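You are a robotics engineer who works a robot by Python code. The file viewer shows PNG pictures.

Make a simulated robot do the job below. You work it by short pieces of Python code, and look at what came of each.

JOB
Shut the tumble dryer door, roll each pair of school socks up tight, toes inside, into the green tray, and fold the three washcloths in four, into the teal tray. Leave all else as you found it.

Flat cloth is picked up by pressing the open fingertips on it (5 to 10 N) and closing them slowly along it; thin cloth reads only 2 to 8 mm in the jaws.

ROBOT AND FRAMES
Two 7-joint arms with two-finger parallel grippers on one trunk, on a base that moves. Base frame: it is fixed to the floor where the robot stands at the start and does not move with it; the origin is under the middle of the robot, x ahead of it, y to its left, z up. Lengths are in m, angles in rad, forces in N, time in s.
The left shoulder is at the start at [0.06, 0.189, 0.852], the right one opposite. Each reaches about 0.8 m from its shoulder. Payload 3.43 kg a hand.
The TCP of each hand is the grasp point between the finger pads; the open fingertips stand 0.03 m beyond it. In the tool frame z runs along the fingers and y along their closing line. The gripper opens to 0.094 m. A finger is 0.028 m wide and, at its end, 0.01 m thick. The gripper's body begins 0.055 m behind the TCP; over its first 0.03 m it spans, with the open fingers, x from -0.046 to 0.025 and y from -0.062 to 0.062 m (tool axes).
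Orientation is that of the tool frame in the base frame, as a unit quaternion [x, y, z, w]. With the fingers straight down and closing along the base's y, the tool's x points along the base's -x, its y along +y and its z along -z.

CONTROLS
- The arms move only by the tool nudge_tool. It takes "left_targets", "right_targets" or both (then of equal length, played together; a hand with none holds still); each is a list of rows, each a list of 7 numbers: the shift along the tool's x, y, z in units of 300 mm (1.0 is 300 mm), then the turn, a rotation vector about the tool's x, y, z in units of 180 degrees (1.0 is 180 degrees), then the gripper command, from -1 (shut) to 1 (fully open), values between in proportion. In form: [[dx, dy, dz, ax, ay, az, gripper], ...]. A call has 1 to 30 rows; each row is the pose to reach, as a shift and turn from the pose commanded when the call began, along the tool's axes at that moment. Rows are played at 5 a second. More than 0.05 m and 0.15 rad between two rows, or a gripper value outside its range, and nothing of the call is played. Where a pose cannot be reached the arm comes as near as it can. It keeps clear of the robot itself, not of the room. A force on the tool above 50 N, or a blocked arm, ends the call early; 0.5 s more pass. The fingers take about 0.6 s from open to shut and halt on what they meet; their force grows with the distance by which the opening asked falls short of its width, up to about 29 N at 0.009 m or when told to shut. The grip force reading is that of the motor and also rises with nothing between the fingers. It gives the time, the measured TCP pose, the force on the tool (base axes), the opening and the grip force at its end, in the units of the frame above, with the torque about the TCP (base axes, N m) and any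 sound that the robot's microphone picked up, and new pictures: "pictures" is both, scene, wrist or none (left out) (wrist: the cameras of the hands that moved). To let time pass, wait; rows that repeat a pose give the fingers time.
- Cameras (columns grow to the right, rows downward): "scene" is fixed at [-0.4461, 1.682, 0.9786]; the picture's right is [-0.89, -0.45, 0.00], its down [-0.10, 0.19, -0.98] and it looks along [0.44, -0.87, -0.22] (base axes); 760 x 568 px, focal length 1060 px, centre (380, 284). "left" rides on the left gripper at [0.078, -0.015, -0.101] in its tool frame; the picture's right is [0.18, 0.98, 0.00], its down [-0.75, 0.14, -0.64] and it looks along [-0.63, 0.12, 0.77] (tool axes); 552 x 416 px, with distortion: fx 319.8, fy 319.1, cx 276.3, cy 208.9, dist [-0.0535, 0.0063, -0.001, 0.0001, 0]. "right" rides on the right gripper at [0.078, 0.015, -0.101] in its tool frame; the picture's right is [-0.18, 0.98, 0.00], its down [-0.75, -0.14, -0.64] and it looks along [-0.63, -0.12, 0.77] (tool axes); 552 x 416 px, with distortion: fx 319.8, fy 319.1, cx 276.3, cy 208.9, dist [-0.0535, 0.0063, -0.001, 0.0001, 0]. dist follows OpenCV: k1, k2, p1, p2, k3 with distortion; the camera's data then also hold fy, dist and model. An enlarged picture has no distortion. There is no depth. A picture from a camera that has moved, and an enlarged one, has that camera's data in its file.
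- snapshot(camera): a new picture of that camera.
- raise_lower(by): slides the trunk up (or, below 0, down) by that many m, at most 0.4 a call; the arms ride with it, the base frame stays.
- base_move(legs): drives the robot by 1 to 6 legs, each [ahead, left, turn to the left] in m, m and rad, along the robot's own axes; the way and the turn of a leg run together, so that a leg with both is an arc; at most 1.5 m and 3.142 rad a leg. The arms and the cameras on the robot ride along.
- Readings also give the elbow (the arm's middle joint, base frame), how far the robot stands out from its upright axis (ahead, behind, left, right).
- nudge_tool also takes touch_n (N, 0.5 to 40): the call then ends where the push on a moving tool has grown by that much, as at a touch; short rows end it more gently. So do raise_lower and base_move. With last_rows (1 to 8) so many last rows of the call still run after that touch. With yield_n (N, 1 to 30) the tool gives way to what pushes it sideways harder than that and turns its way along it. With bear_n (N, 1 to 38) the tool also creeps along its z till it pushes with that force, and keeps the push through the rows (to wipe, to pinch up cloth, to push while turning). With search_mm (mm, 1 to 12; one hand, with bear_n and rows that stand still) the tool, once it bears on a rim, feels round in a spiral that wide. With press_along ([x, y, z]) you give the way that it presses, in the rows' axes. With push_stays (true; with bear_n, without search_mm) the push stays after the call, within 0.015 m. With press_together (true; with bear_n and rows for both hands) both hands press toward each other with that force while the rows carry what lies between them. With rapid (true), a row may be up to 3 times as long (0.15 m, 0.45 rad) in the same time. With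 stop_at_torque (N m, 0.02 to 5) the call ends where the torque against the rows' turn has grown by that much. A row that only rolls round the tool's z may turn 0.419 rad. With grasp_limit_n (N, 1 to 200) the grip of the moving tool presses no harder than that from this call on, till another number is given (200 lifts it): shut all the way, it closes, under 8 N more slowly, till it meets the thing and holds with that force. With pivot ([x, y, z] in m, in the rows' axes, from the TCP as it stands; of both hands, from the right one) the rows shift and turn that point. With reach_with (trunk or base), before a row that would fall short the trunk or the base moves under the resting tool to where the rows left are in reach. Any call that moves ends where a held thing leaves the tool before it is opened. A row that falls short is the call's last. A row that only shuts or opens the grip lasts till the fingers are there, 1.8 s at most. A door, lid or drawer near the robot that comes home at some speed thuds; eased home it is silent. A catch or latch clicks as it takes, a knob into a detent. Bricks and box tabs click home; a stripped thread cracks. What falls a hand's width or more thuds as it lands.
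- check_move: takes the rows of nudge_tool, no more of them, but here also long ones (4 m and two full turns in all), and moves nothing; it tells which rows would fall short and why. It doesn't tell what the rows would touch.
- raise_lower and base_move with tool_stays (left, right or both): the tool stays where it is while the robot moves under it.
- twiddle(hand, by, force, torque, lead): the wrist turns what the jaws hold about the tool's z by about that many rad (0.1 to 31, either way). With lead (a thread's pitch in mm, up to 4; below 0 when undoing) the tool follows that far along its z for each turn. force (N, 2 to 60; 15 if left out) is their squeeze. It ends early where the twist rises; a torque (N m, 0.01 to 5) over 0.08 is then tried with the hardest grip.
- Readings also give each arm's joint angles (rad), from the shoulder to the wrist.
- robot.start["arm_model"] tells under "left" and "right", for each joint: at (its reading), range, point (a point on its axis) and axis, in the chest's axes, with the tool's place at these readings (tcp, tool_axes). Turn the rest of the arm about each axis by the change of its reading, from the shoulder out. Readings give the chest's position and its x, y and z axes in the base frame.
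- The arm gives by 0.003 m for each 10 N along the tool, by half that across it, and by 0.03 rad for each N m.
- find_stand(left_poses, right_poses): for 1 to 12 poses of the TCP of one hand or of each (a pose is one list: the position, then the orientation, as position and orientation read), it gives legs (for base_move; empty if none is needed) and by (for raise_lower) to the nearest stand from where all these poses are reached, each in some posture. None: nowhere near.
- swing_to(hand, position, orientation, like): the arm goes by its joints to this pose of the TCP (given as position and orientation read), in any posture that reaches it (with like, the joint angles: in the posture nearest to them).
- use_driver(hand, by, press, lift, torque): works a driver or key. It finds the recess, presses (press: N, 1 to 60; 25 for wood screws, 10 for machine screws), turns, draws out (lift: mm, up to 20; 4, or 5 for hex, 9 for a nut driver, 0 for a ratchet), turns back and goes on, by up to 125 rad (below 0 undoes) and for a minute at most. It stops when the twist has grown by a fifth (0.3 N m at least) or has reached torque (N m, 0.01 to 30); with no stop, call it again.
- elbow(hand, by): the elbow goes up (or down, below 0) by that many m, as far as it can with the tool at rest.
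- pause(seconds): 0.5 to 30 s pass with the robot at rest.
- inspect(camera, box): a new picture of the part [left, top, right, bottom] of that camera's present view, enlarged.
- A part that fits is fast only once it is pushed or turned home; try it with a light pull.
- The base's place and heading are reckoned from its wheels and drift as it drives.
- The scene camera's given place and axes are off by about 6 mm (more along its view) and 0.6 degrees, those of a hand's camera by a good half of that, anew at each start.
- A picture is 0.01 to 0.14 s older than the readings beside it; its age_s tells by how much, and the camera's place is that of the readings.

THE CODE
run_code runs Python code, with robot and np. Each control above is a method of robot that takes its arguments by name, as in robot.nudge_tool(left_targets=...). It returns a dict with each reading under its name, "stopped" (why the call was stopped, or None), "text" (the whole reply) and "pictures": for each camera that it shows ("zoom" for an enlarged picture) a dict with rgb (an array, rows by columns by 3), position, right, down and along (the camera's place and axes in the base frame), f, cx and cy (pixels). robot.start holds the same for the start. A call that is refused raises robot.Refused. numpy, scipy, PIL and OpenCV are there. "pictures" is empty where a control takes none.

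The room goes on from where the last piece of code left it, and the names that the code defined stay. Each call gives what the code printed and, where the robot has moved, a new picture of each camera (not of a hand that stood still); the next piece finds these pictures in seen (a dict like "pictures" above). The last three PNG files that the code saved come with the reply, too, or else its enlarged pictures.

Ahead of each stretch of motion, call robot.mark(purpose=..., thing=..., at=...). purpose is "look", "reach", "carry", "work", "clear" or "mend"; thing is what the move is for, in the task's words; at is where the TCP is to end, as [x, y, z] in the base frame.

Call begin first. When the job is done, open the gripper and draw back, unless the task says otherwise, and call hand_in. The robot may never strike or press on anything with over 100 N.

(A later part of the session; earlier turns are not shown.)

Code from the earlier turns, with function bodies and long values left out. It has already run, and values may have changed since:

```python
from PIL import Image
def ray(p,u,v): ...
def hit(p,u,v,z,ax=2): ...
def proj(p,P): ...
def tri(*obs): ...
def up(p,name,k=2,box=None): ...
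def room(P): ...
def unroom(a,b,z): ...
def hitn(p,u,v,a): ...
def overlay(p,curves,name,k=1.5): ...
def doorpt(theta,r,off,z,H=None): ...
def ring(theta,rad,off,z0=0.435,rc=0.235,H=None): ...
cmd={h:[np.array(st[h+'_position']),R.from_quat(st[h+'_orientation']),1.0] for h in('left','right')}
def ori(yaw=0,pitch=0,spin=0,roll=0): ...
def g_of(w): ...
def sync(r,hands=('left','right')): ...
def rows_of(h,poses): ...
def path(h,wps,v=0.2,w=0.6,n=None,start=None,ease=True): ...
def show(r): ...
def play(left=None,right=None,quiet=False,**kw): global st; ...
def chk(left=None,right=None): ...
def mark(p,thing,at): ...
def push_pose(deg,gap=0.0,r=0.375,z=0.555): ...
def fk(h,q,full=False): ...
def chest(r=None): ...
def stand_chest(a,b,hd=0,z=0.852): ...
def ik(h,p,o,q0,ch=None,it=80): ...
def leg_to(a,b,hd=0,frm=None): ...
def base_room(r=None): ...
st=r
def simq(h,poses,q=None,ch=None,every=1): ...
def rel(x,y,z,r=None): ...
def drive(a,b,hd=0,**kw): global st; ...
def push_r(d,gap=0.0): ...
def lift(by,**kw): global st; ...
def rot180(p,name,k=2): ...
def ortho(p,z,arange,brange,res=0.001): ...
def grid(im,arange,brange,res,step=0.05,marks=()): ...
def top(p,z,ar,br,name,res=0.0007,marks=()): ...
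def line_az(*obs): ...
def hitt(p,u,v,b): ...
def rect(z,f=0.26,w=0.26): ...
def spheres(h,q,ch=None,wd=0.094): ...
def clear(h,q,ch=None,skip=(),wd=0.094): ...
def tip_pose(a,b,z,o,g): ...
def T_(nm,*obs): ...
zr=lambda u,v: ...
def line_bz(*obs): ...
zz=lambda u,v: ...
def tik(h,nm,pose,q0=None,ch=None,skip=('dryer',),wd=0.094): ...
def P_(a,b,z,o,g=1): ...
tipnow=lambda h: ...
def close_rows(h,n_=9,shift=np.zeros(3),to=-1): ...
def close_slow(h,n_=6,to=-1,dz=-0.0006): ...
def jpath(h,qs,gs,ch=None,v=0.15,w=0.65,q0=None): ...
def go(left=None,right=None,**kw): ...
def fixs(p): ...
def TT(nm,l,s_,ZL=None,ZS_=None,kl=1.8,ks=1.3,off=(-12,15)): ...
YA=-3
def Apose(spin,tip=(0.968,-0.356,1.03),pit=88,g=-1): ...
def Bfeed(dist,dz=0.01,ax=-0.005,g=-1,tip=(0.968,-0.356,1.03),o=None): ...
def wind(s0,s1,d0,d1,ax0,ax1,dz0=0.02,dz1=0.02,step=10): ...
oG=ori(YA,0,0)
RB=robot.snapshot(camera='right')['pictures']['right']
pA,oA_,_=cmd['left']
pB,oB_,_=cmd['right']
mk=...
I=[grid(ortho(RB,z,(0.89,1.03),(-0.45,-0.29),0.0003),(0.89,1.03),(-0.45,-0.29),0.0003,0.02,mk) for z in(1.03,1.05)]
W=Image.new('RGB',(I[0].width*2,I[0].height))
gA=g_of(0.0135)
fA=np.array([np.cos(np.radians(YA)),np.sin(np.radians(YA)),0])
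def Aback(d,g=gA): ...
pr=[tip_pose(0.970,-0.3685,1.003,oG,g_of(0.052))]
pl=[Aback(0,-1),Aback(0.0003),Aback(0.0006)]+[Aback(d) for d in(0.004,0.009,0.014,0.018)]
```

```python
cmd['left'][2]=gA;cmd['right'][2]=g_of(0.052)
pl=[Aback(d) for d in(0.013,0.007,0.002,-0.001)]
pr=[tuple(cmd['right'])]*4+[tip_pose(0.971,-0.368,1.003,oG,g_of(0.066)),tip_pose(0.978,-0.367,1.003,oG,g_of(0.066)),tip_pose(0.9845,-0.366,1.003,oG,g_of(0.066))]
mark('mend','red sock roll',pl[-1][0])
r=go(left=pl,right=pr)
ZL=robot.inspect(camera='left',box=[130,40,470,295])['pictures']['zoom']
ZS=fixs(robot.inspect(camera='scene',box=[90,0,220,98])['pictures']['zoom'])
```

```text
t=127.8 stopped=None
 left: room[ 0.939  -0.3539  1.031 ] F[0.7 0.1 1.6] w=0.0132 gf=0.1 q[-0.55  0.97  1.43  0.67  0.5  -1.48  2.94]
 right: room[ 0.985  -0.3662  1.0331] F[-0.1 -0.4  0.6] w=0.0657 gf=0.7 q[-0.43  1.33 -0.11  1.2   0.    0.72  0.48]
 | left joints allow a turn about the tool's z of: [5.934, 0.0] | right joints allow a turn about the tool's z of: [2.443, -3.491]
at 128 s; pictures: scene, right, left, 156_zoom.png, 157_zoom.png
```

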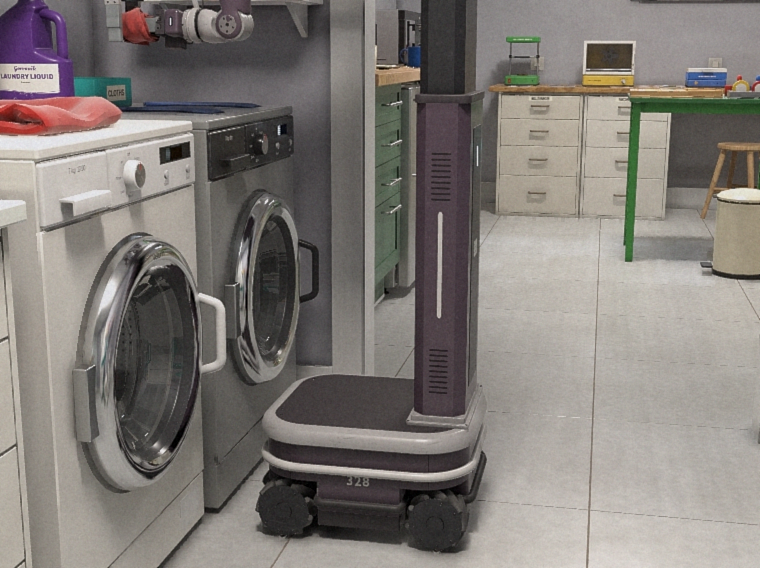

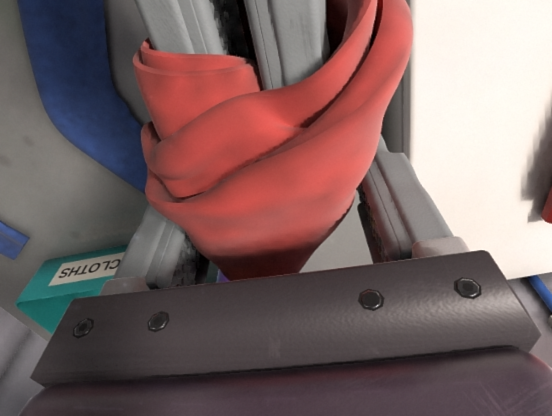

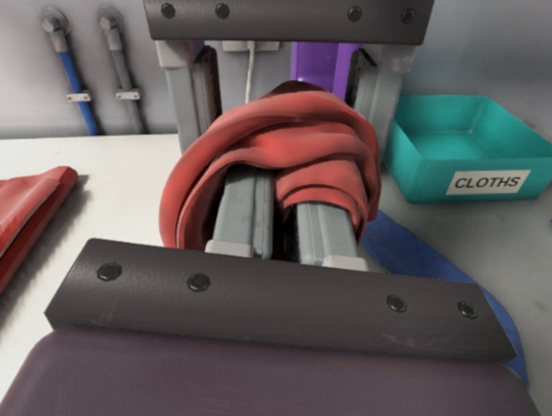

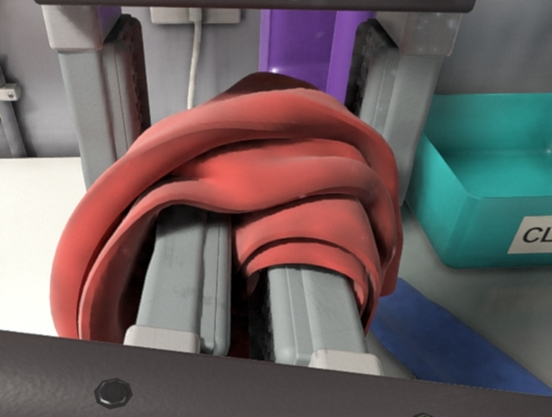

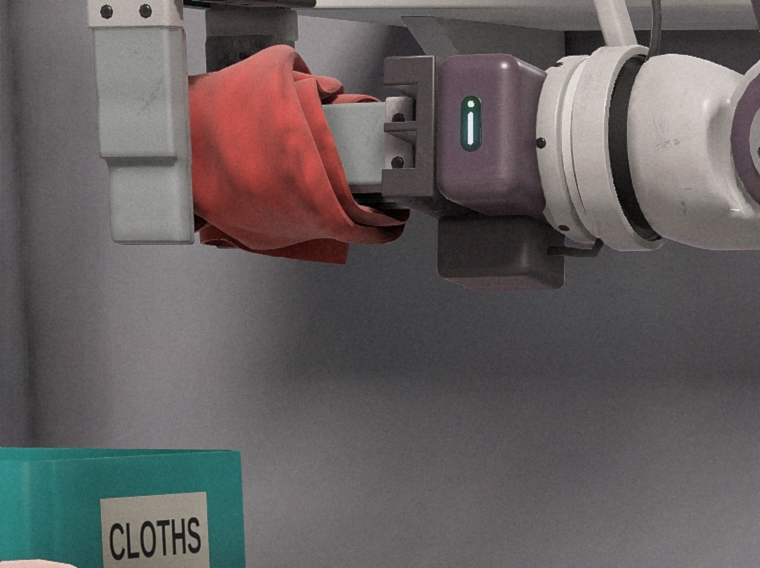

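```python
pr=[tip_pose(0.9845,-0.365,1.003,oG,g_of(0.045)),tip_pose(0.9845,-0.363,1.003,oG,g_of(0.025)),tip_pose(0.9845,-0.362,1.003,oG,-1),tip_pose(0.9845,-0.362,1.003,oG,-1)]
mark('work','red sock roll',pr[-1][0])
r=play(right=pr,grasp_limit_n=14)
pl=[Aback(d) for d in np.arange(0.003,0.031,0.0045)]
mark('clear','red sock roll',Aback(0.085)[0])
r=play(left=pl)
ZL=robot.inspect(camera='left',box=[130,40,470,295])['pictures']['zoom']
ZS=fixs(robot.inspect(camera='scene',box=[90,0,220,98])['pictures']['zoom'])
```

```text
t=129.4 stopped=None
 left: room[ 0.9388 -0.3517  1.0308] F[-0.6  7.8  1.9] w=0.0099 gf=0.0 q[-0.55  0.97  1.43  0.67  0.51 -1.48  2.94]
 right: room[ 0.984  -0.3636  1.0325] F[ 1.3 -7.9  0.4] w=0.0468 gf=11.1 q[-0.43  1.33 -0.11  1.19  0.01  0.73  0.48]
 | right joints allow a turn about the tool's z of: [2.443, -3.491]
t=131.2 stopped=None
 left: room[ 0.9083 -0.3527  1.032 ] F[ 0.8 -0.1  1.8] w=0.0132 gf=0.1 q[-0.61  0.93  1.5   0.72  0.56 -1.54  2.97]
 right: room[ 0.984  -0.3622  1.0327] F[0.2 0.  0.5] w=0.0114 gf=0.4 q[-0.43  1.34 -0.11  1.18  0.    0.73  0.48]
 | left joints allow a turn about the tool's z of: [6.109, 0.0]
at 133 s; pictures: scene, right, left, 161_zoom.png, 162_zoom.png
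```

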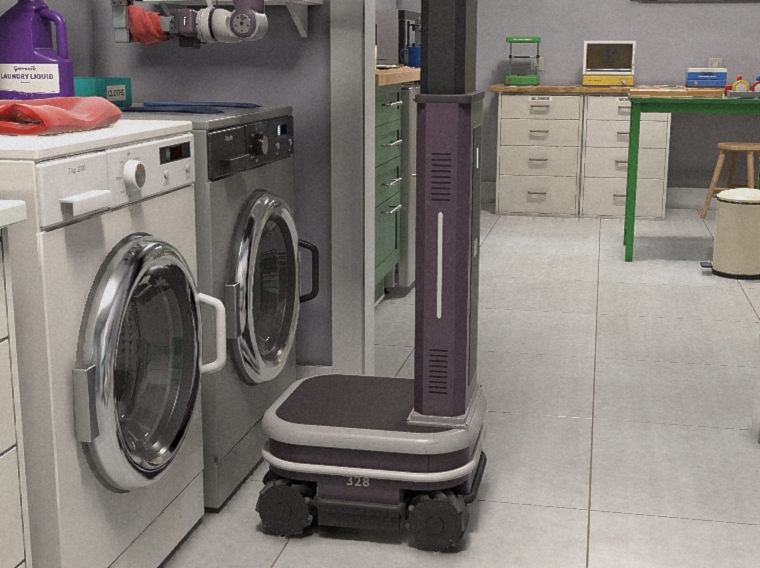

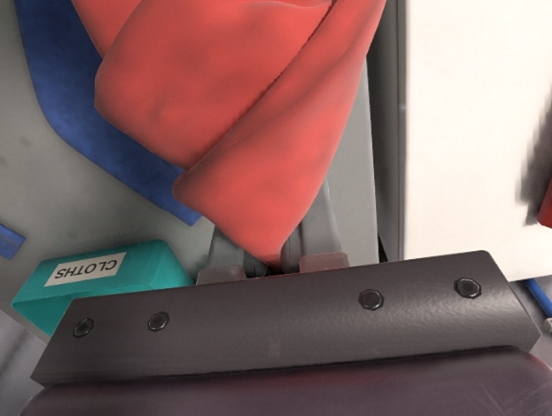

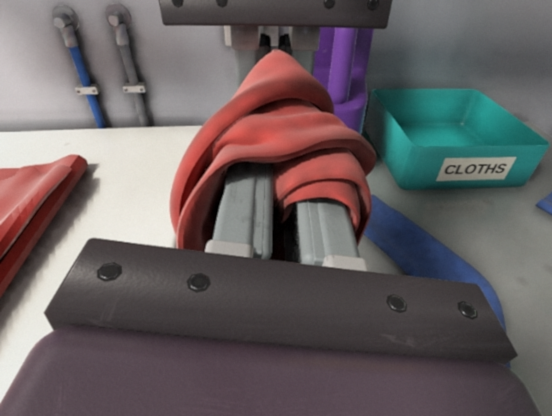

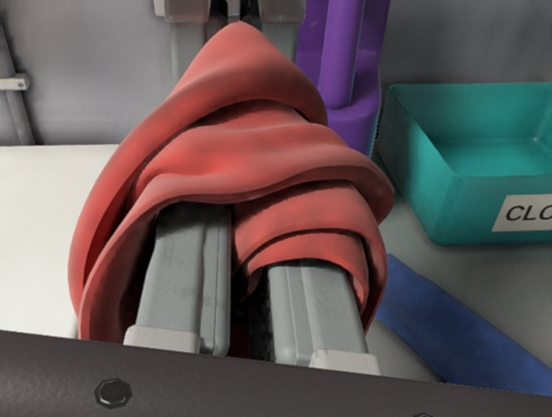

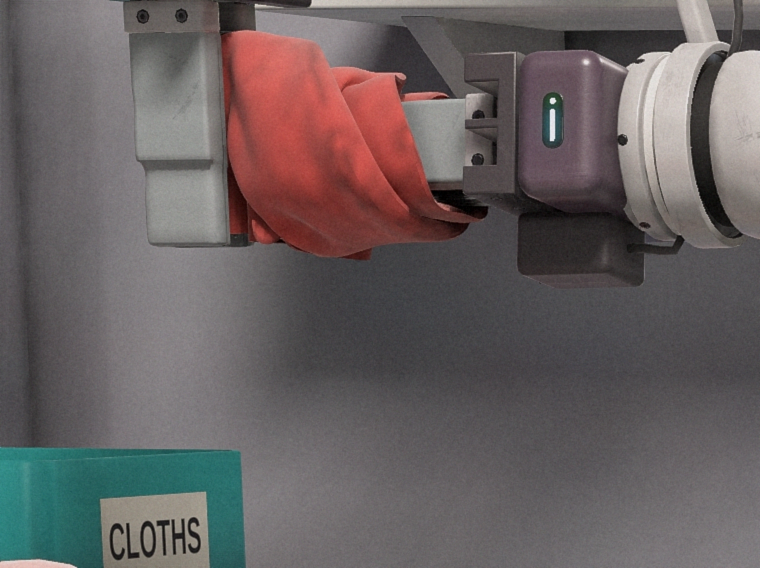

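```python
pl=[Aback(d) for d in(0.025,0.019,0.014,0.010)]
mark('mend','red sock roll',pl[-1][0])
r=play(left=pl,quiet=True);show(r)
pr=[tip_pose(0.9845,-0.363,1.003,oG,g_of(0.03)),tip_pose(0.9845,-0.364,1.003,oG,g_of(0.046))]
pl=[Aback(d) for d in(0.008,0.005,0.001)]
r=play(left=pl,right=pr,grasp_limit_n=200)
ZL=robot.inspect(camera='left',box=[130,40,470,295])['pictures']['zoom']
ZS=fixs(robot.inspect(camera='scene',box=[90,0,220,98])['pictures']['zoom'])
```

```text
t=135.4 stopped=None
 left: room[ 0.9271 -0.3537  1.0315] F[-2.5 -0.8  2. ] w=0.0135 gf=0.0 q[-0.57  0.96  1.46  0.69  0.52 -1.51  2.95]
 right: room[ 0.9855 -0.3619  1.0333] F[2.8 0.3 0.5] w=0.0081 gf=13.4 q[-0.43  1.34 -0.12  1.18  0.    0.74  0.48]
 | left joints allow a turn about the tool's z of: [6.109, 0.0]
t=136.8 stopped=None
 left: room[ 0.9357 -0.3533  1.0303] F[-4.1  0.3  2.3] w=0.0129 gf=0.0 q[-0.56  0.97  1.44  0.68  0.5  -1.49  2.94]
 right: room[ 0.986  -0.3649  1.0336] F[ 4.8 -0.2  0.7] w=0.0465 gf=1.1 q[-0.43  1.34 -0.11  1.18  0.    0.74  0.47]
 | left joints allow a turn about the tool's z of: [5.934, 0.0] | right joints allow a turn about the tool's z of: [2.443, -3.491]
at 139 s; pictures: scene, right, left, 166_zoom.png, 167_zoom.png
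```

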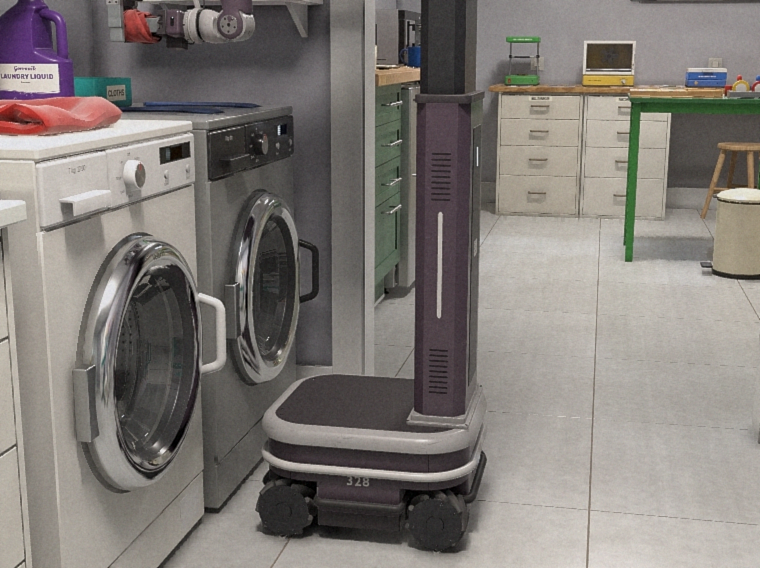

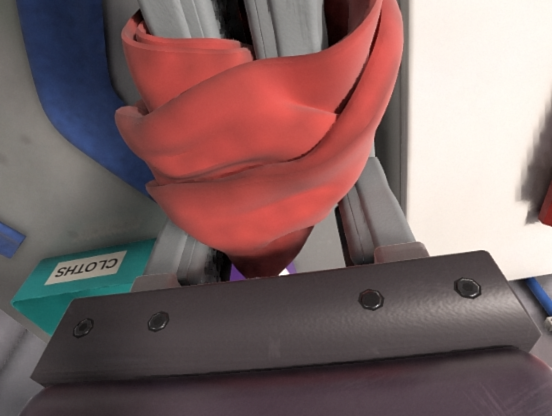

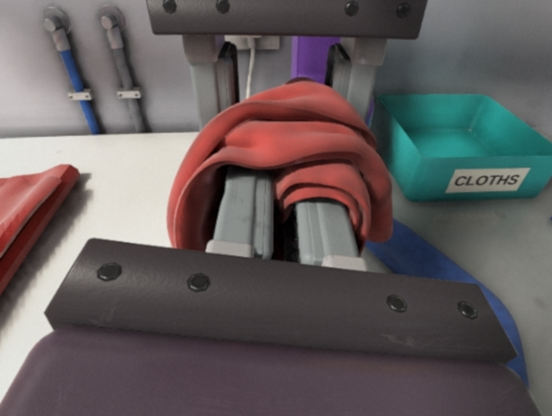

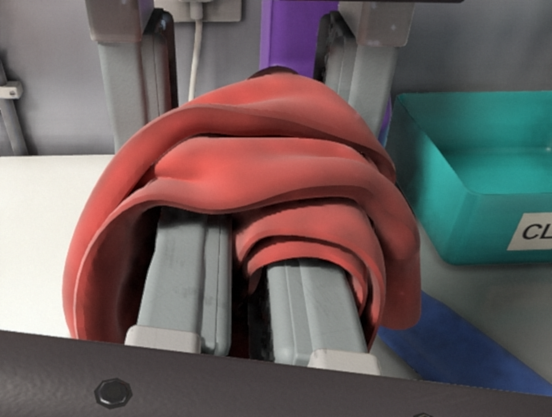

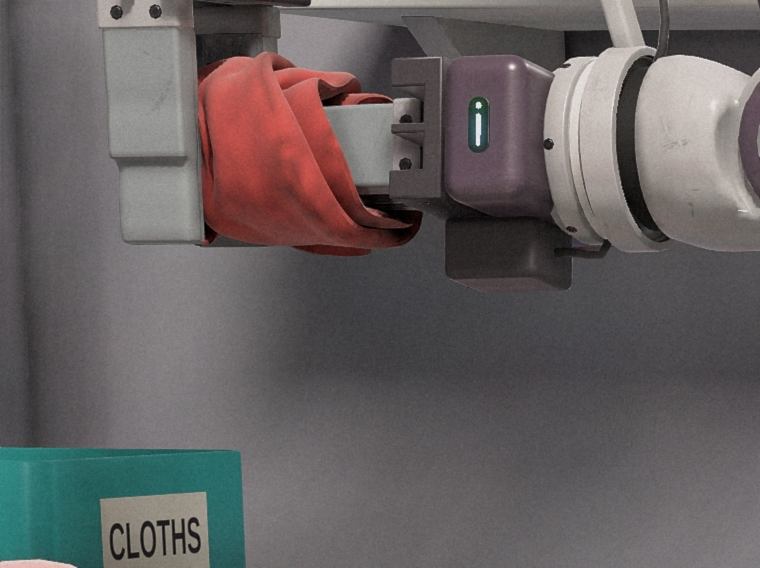

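```python
pr=[tip_pose(0.987,-0.368,1.003,oG,g_of(0.075))]+path('right',[tip_pose(0.992,-0.372,1.085,oG,1)],v=0.09,start=tip_pose(0.987,-0.368,1.003,oG,g_of(0.075)))
TIPA=np.array([1.0,-0.357,0.889]);oA2=ori(YA,76,167)
def A2(d,g=gA,up=0): return (unroom(*TIPA)+oA2.apply([up,0,-0.03-d]),oA2,g)
oS=ori(YA,14,-90)
def B2(d,h,y=0.008,g=1):
    """right fingertips h above the left fingers' axis, middle of the jaws d behind the left fingertips"""
    tip=unroom(*TIPA)+oA2.apply([0,0,-d])+ori(YA,14).apply([0,-y,-h]);return (tip-oS.apply([0,0,0.03]),oS,g)
pl=[tuple(cmd['left'])]*(len(pr)-1)+path('left',[A2(0)],v=0.07,w=0.3)
pr2=path('right',[tip_pose(1.0,-0.37,1.06,ori(YA,8,-50),1),B2(0.009,0.06)],v=0.07,w=0.45,start=pr[-1])
print(len(pl),len(pr+pr2));q=simq('left',pl,every=8);print(clear('left',q));q=simq('right',pr+pr2,every=8);print(clear('right',q))
mark('mend','red sock roll',pr2[-1][0])
r=go(left=pl,right=pr+pr2)
ZL=robot.inspect(camera='left',box=[130,40,470,295])['pictures']['zoom']
ZS=fixs(robot.inspect(camera='scene',box=[80,35,210,133])['pictures']['zoom'])
```

```text
18 28
0 [-0.55  0.97  1.43  0.67  0.5  -1.48  2.94] 0.0
8 [-0.54  1.09  1.36  0.61  0.49 -1.43  2.92] 0.0
16 [-0.49  1.53  1.03  0.41  0.46 -1.19  2.84] 0.0
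17 [-0.49  1.57  1.    0.39  0.46 -1.16  2.83] 0.0
{'dryer': (0.007, 'body')}
0 [-0.42  1.34 -0.11  1.17 -0.    0.74  0.48] 0.0001
8 [-0.41  1.17 -0.15  1.28 -0.    0.82  0.58] 0.0
16 [-0.43  1.15 -0.11  1.36 -0.08  0.64  1.3 ] 0.0
24 [-0.47  1.24 -0.01  1.39 -0.31  0.35  2.22] 0.0001
27 [-0.49  1.3   0.04  1.35 -0.47  0.28  2.56] 0.0002
{}
t=146.7 stopped=None
 left: room[ 0.968  -0.3547  0.8949] F[-4.3 -0.5 -3.3] w=0.0135 gf=0.0 q[-0.49  1.58  1.    0.39  0.47 -1.19  2.83]
 right: room[ 0.97   -0.363   0.9804] F[4.6 0.1 4.6] w=0.093 gf=0.1 q[-0.49  1.25  0.11  1.31 -0.46  0.28  2.55]
 | left joints allow a turn about the tool's z of: [5.934, -0.175] | right joints allow a turn about the tool's z of: [0.524, -5.585]
at 147 s; pictures: scene, right, left, 171_zoom.png, 172_zoom.png
```

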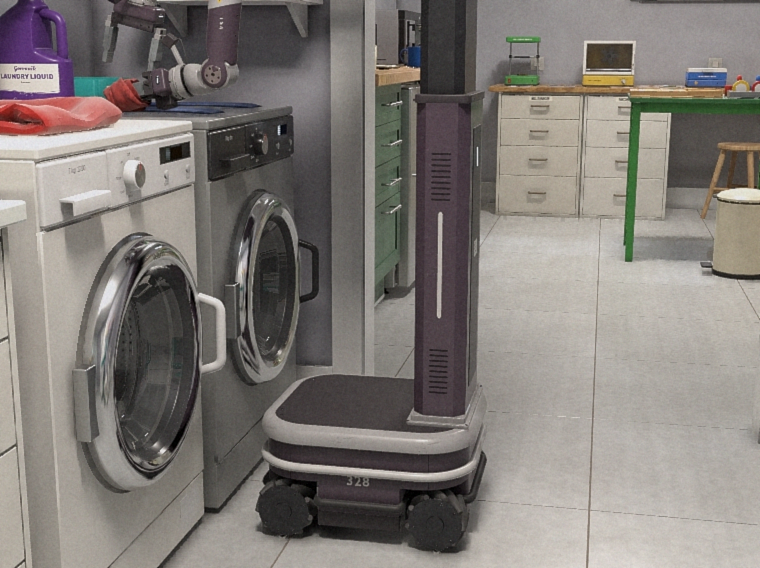

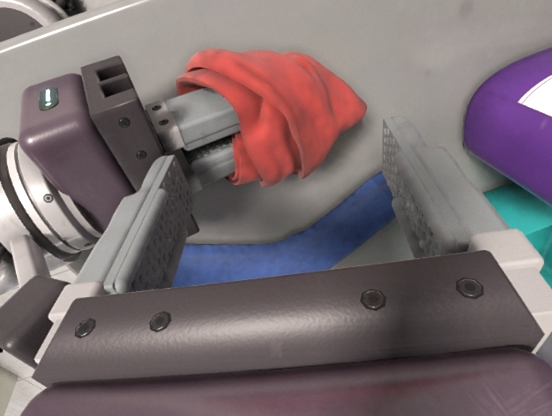

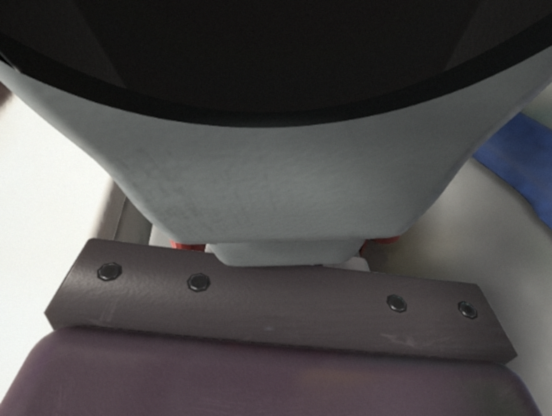

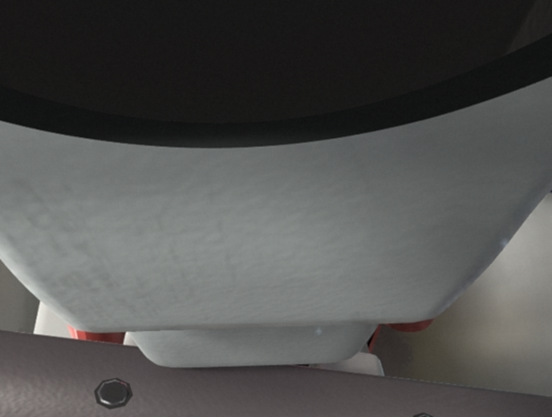

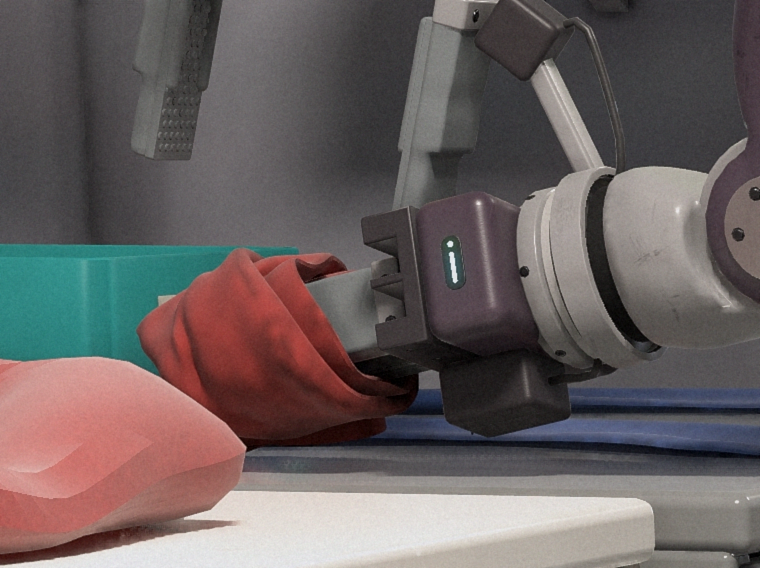

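```python
oS=ori(YA,2,-90)
def B2(d,h,y=0.008,g=1):
    """near fingertip's pad d behind the left fingertips and h above their axis"""
    near=unroom(*TIPA)+oA2.apply([0,0,-d])+ori(YA,-14).apply([0,-y,-h])
    tip=near+oS.apply([0,0.047,0]);return (tip-oS.apply([0,0,0.03]),oS,g)
pr=path('right',[B2(0.055,0.05)],v=0.05,w=0.25)
print(room(pr[-1][0]));q=simq('right',pr,every=8)
mark('mend','red sock roll',pr[-1][0])
r=go(right=pr)
ZS=fixs(robot.inspect(camera='scene',box=[80,35,210,133])['pictures']['zoom'])
ZL=robot.inspect(camera='left',box=[100,0,470,290])['pictures']['zoom']
```

```text
[ 1.0042 -0.3652  0.9824]
0 [-0.48  1.3   0.06  1.27 -0.33  0.34  2.41] 0.0001
4 [-0.42  1.52 -0.1   0.95 -0.02  0.74  2.06] 0.0001
t=148.1 stopped=None
 left: room[ 0.971  -0.3555  0.8962] F[ 0.7 -0.3  1.5] w=0.0135 gf=0.0 q[-0.49  1.56  1.    0.4   0.47 -1.17  2.83]
 right: room[ 1.0051 -0.3656  0.9819] F[-0.3 -0.3  0.4] w=0.0939 gf=0.1 q[-0.42  1.5  -0.09  0.95 -0.02  0.74  2.06]
 | right joints allow a turn about the tool's z of: [0.873, -5.061]
at 148 s; pictures: scene, right, 176_zoom.png, 177_zoom.png
```

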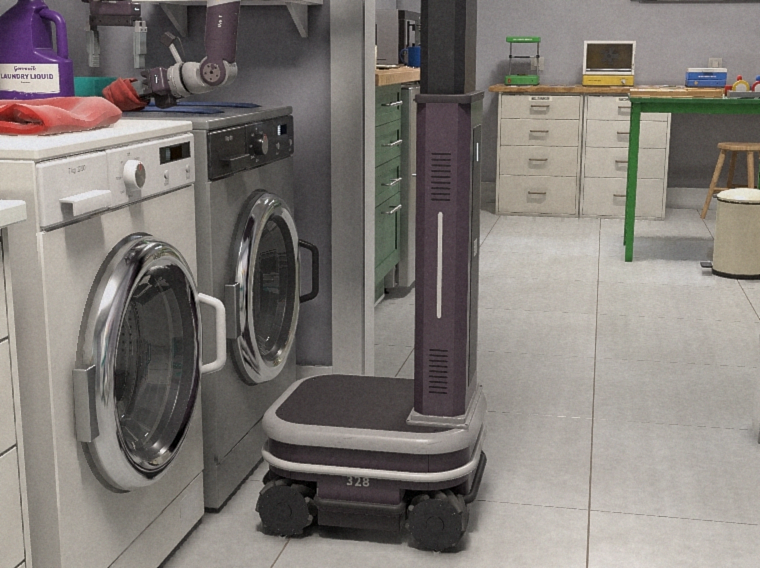

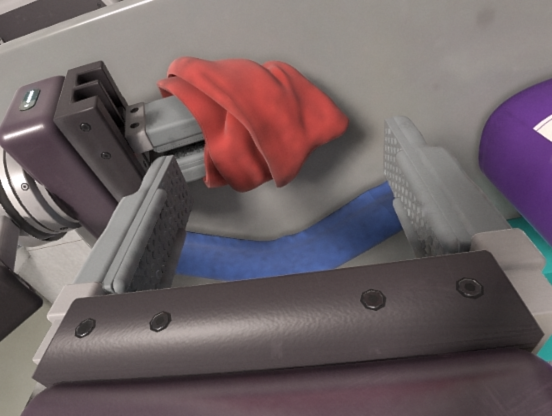

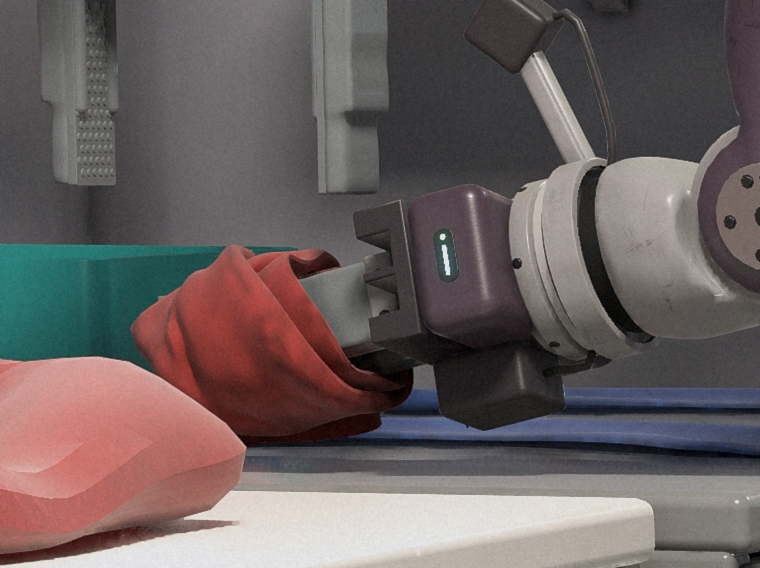

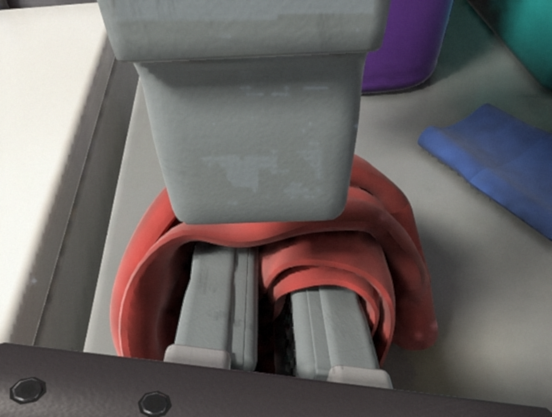

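```python
f=lambda nm,l,s_: TT(nm,l,s_,kl=1,ks=1,off=(-9,11.5))
f('B back left corner',(180,222),(330,193));f('B back right corner',(340,218),(378,192))
f('wrap edge top',(330,285),(340,265));f('left finger carriage top left',(166,347),(366,262));f('inner leg edge',(215,238),(292,258))
pB,oB_,_=cmd['right']
for x in(0.014,-0.014): print(cmd['left'][1].inv().apply(pB+oB_.apply([x,-0.057,0.03])-cmd['left'][0]))
```

```text
B back left corner [ 0.9491 -0.3419  0.9477] tool [ 0.0405 -0.0221 -0.0343] 0.0021
B back right corner [ 0.9438 -0.3686  0.9489] tool [ 0.0468  0.0041 -0.0384] 0.0005
wrap edge top [ 0.9564 -0.3695  0.9211] tool [ 0.0235  0.0097 -0.0193] 0.0044
left finger carriage top left [ 0.9358 -0.3363  0.9254] tool [ 0.0151 -0.0212 -0.0421] 0.0
inner leg edge [ 0.9664 -0.3449  0.9252] tool [ 0.0239 -0.0161 -0.012 ] 0.0017
[ 0.0447 -0.0165 -0.0346]
[ 0.051   0.0108 -0.0346]
at 148 s; pictures: none, as the robot has not moved
```

```python
def B3(x,y=0.018,z=-0.0255):
    near=unroom(*TIPA)+oA2.apply([x,y,z-0.03]);tip=near+oS.apply([0,0.047,0]);return (tip-oS.apply([0,0,0.03]),oS,1)
pr=[B3(0.042,0.008),B3(0.036,0.015)]+[B3(x) for x in np.arange(0.030,0.008,-0.003)]
mark('reach','red sock roll',B3(0.016)[0])
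r=go(right=pr,touch_n=2.5)
print(oA2.inv().apply(np.array(st['right_position'])+oS.apply([0,-0.047,0.03])-unroom(*TIPA)))
ZS=fixs(robot.inspect(camera='scene',box=[80,35,210,133])['pictures']['zoom'])
ZL=robot.inspect(camera='left',box=[100,0,470,290])['pictures']['zoom']
```

```text
t=150.7 stopped=stopped in row 8 (right hand): the force on the tool changed by as much as was asked (hand on the other arm); the commanded pose now lies on the row's line, as far along as the tool got
 left: room[ 0.9704 -0.3553  0.8954] F[0.6 0.2 0.6] w=0.0132 gf=0.1 q[-0.49  1.57  1.    0.4   0.47 -1.17  2.83]
 right: room[ 0.9952 -0.3795  0.951 ] F[ 0.4 -0.7  1.2] w=0.0939 gf=0.2 q[-0.4   1.53 -0.05  0.97 -0.02  0.66  2.05]
 | right joints allow a turn about the tool's z of: [0.873, -5.061] | stopped in row 8 (right hand): the force on the tool changed by as much as was asked (hand on the other arm); the commanded pose now lies on the row's line, as far along as the tool got
[ 0.0222  0.0182 -0.0554]
at 151 s; pictures: scene, right, 181_zoom.png, 182_zoom.png
```

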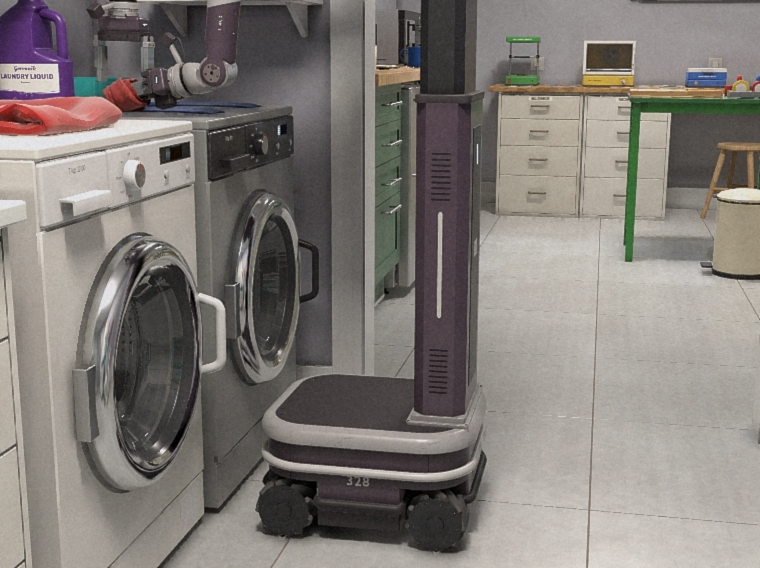

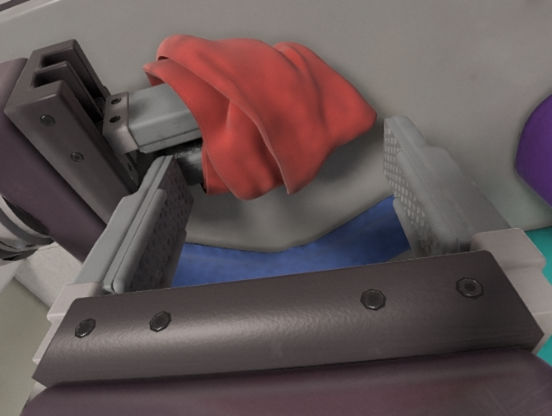

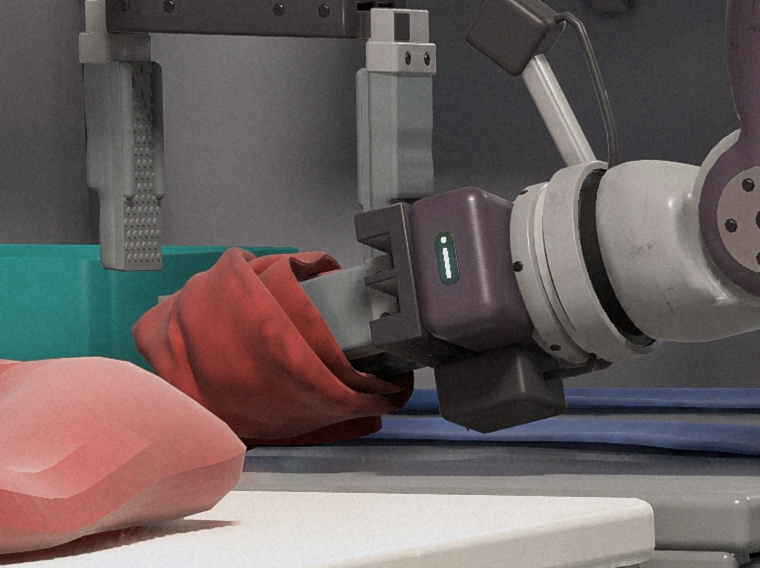

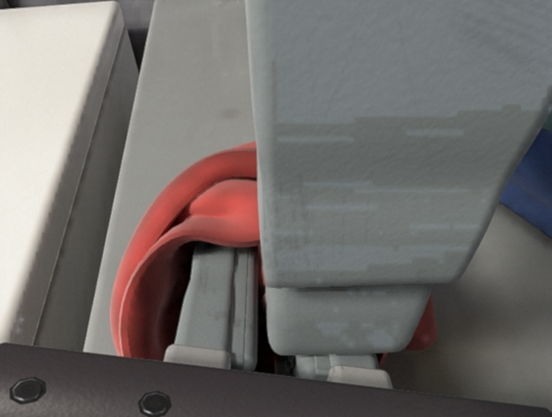

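```python
gS=g_of(0.0165)
pl=[A2(d,gS,up=-0.0003) for d in np.arange(0.003,0.0361,0.0047)]
mark('clear','red sock roll',A2(0.08)[0])
r=go(left=pl)
RB=robot.snapshot(camera='right')['pictures']['right'];up(RB,'a.png',2)
ZS=fixs(robot.inspect(camera='scene',box=[80,35,210,133])['pictures']['zoom']);up(ZS,'b.png',1)
```

```text
t=152.9 stopped=None
 left: room[ 0.9358 -0.3534  0.9046] F[1.9 0.4 0.3] w=0.0162 gf=0.0 q[-0.55  1.46  1.13  0.47  0.51 -1.26  2.87]
 right: room[ 0.995  -0.3796  0.9515] F[-0.9 -0.6  1.5] w=0.0939 gf=0.0 q[-0.4   1.53 -0.05  0.97 -0.02  0.66  2.05]
 | left joints allow a turn about the tool's z of: [5.934, -0.175]
at 154 s; pictures: scene, left, a.png, b.png
```

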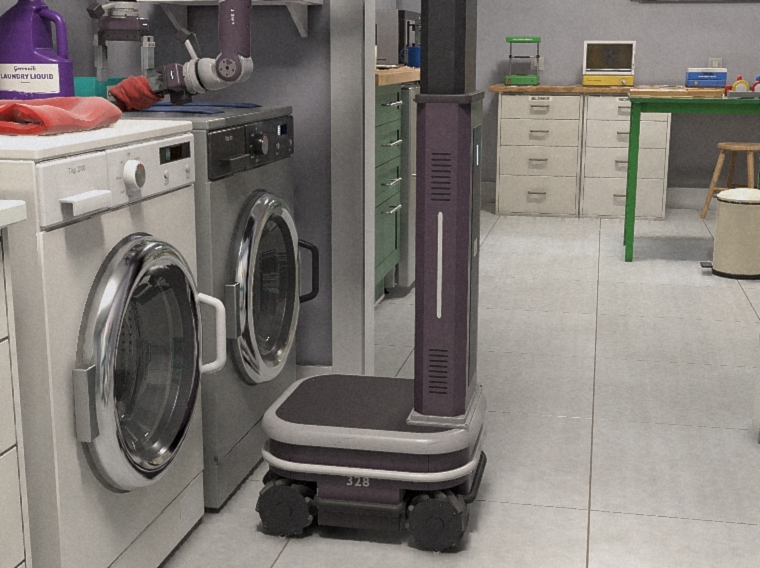

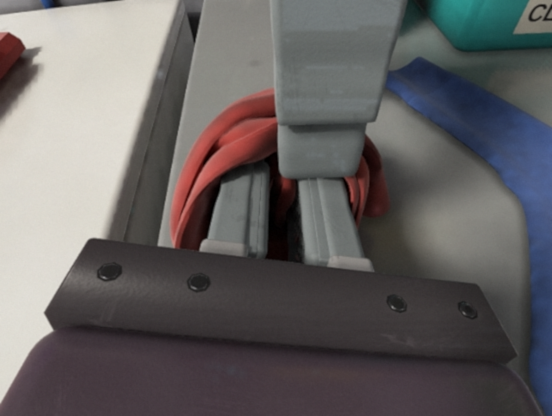

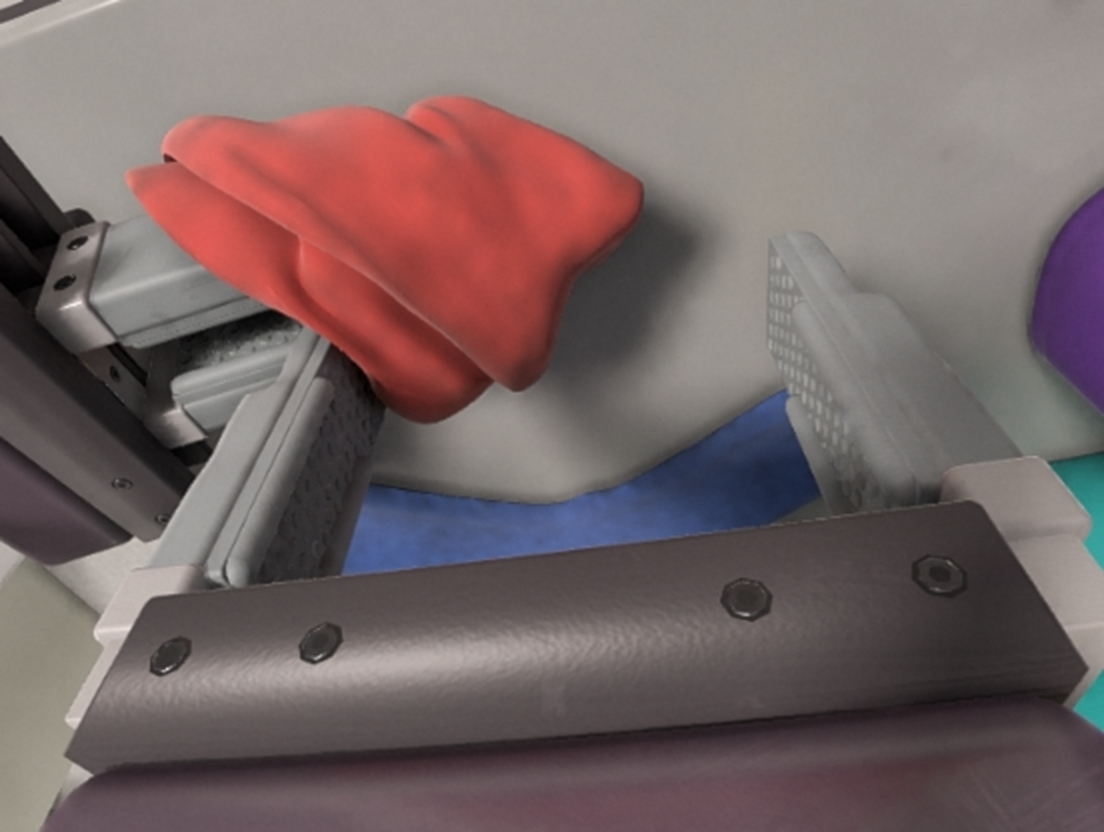

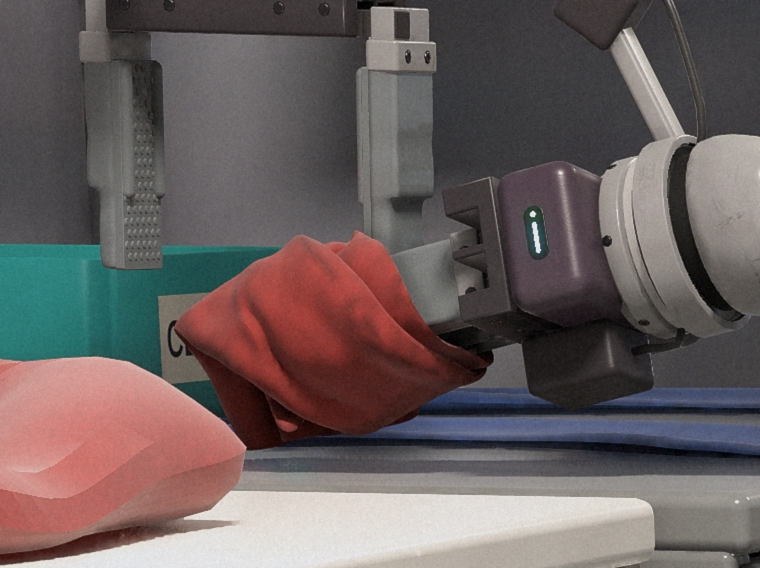

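```python
pl=[A2(d,gS,up=-0.0003) for d in np.arange(0.040,0.0661,0.0043)]
r=go(left=pl)
RB=robot.snapshot(camera='right')['pictures']['right'];up(RB,'a.png',2)
ZS=fixs(robot.inspect(camera='scene',box=[80,35,210,133])['pictures']['zoom']);up(ZS,'b.png',1)
ZL=robot.inspect(camera='left',box=[130,40,470,295])['pictures']['zoom'];up(ZL,'c.png',1.4)
```

```text
t=155.6 stopped=None
 left: room[ 0.906  -0.352   0.9117] F[ 0.7 -0.2  1.3] w=0.0162 gf=0.0 q[-0.61  1.38  1.23  0.52  0.56 -1.32  2.91]
 right: room[ 0.9952 -0.3796  0.9514] F[ 0.  -0.1  0.6] w=0.0939 gf=0.0 q[-0.4   1.53 -0.05  0.96 -0.02  0.66  2.05]
 | left joints allow a turn about the tool's z of: [5.934, 0.0]
at 156 s; pictures: scene, left, a.png, b.png, c.png
```

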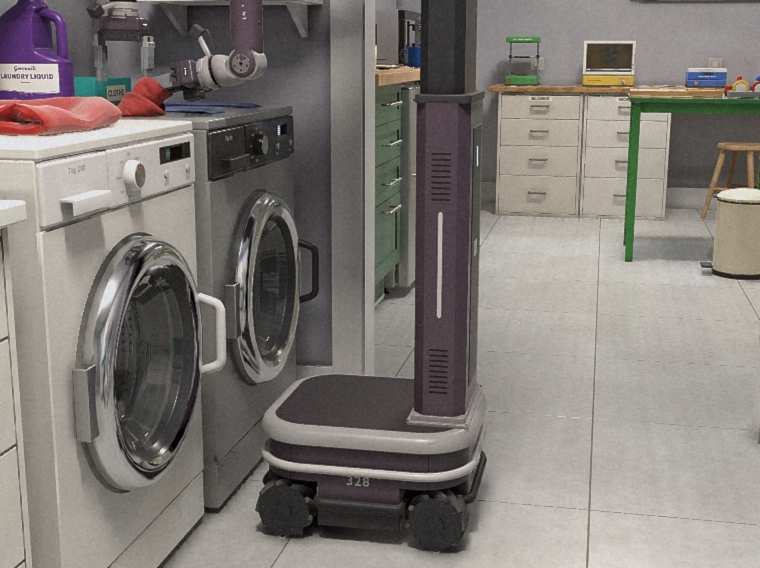

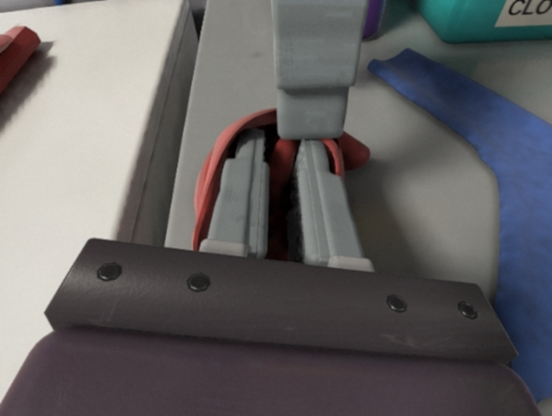

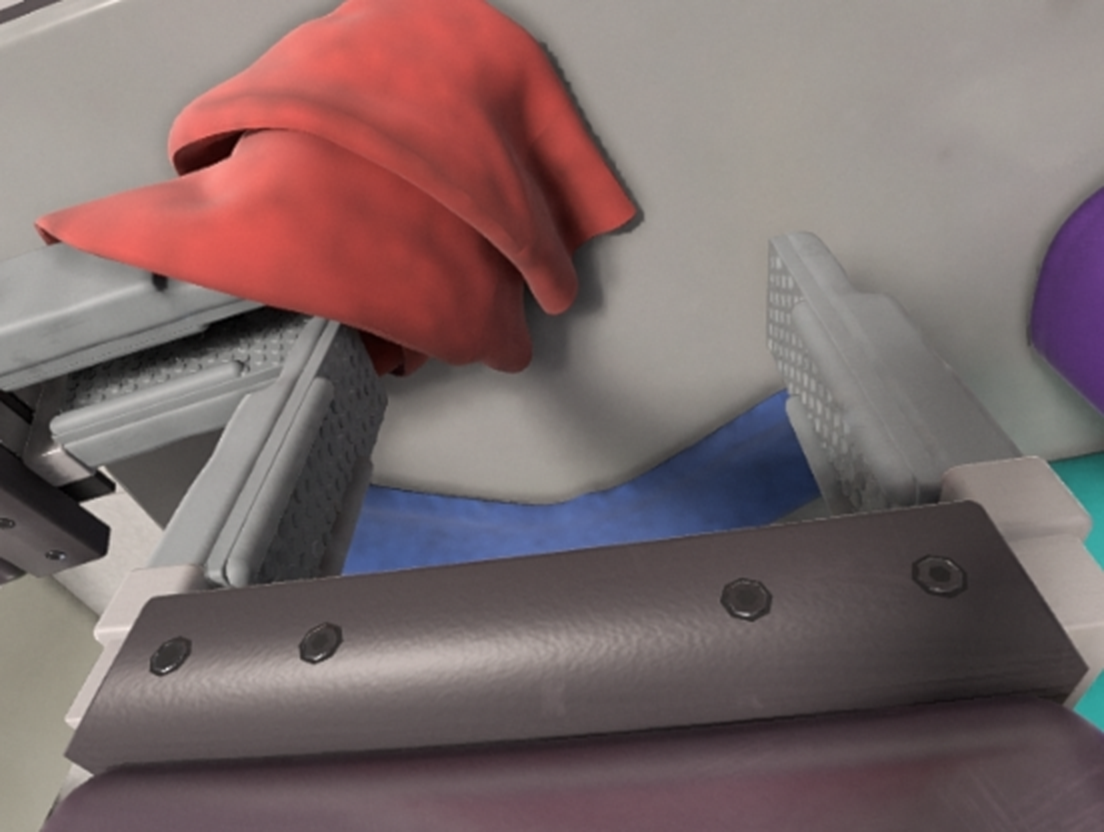

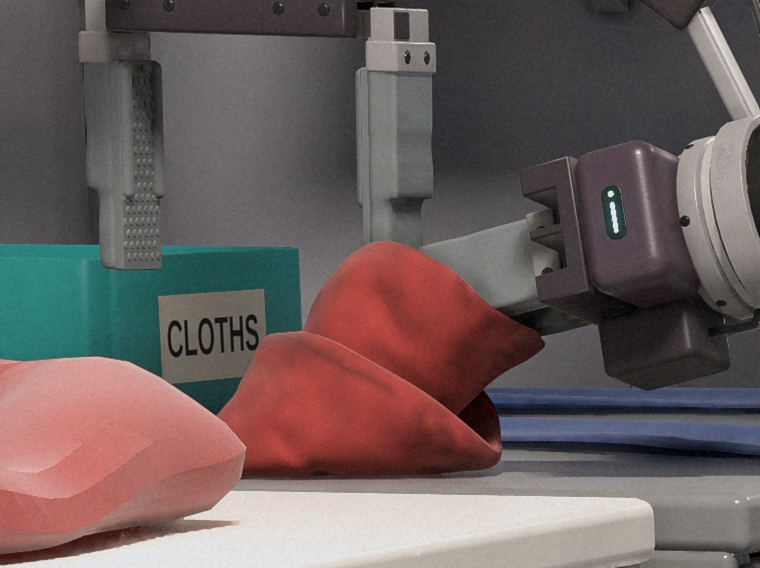

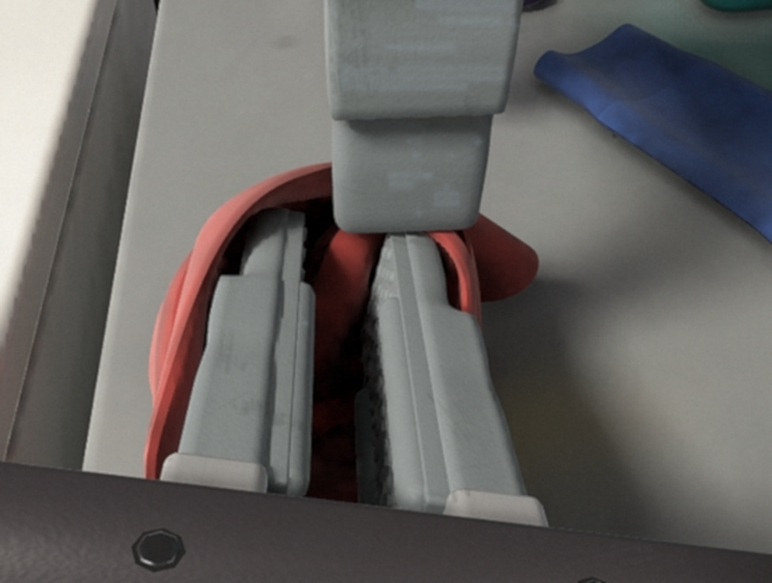

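```python
pl=[A2(d,gS,up=-0.0003-max(0,d-0.07)*0.3) for d in np.arange(0.072,0.1141,0.007)]
simq('left',pl,every=8)
r=go(left=pl)
RB=robot.snapshot(camera='right')['pictures']['right'];up(RB,'a.png',2)
ZS=fixs(robot.inspect(camera='scene',box=[80,35,210,133])['pictures']['zoom']);up(ZS,'b.png',1)
ZL=robot.inspect(camera='left',box=[130,40,470,295])['pictures']['zoom'];up(ZL,'c.png',1.4)
```

```text
0 [-0.61  1.38  1.24  0.53  0.56 -1.33  2.92] 0.0
6 [-0.72  1.36  1.33  0.56  0.65 -1.41  2.98] 0.0
NOT PLAYED: left hand would fall short: row 6, 7 (row 6: the arm would meet the robot's body; short by 0.006 m and 0.0 rad; the last pose is in reach with the trunk moved by -0.1 m; with reach_with the robot looks for a place from which the rows are in reach)
at 156 s; pictures: scene, a.png, b.png, c.png
```

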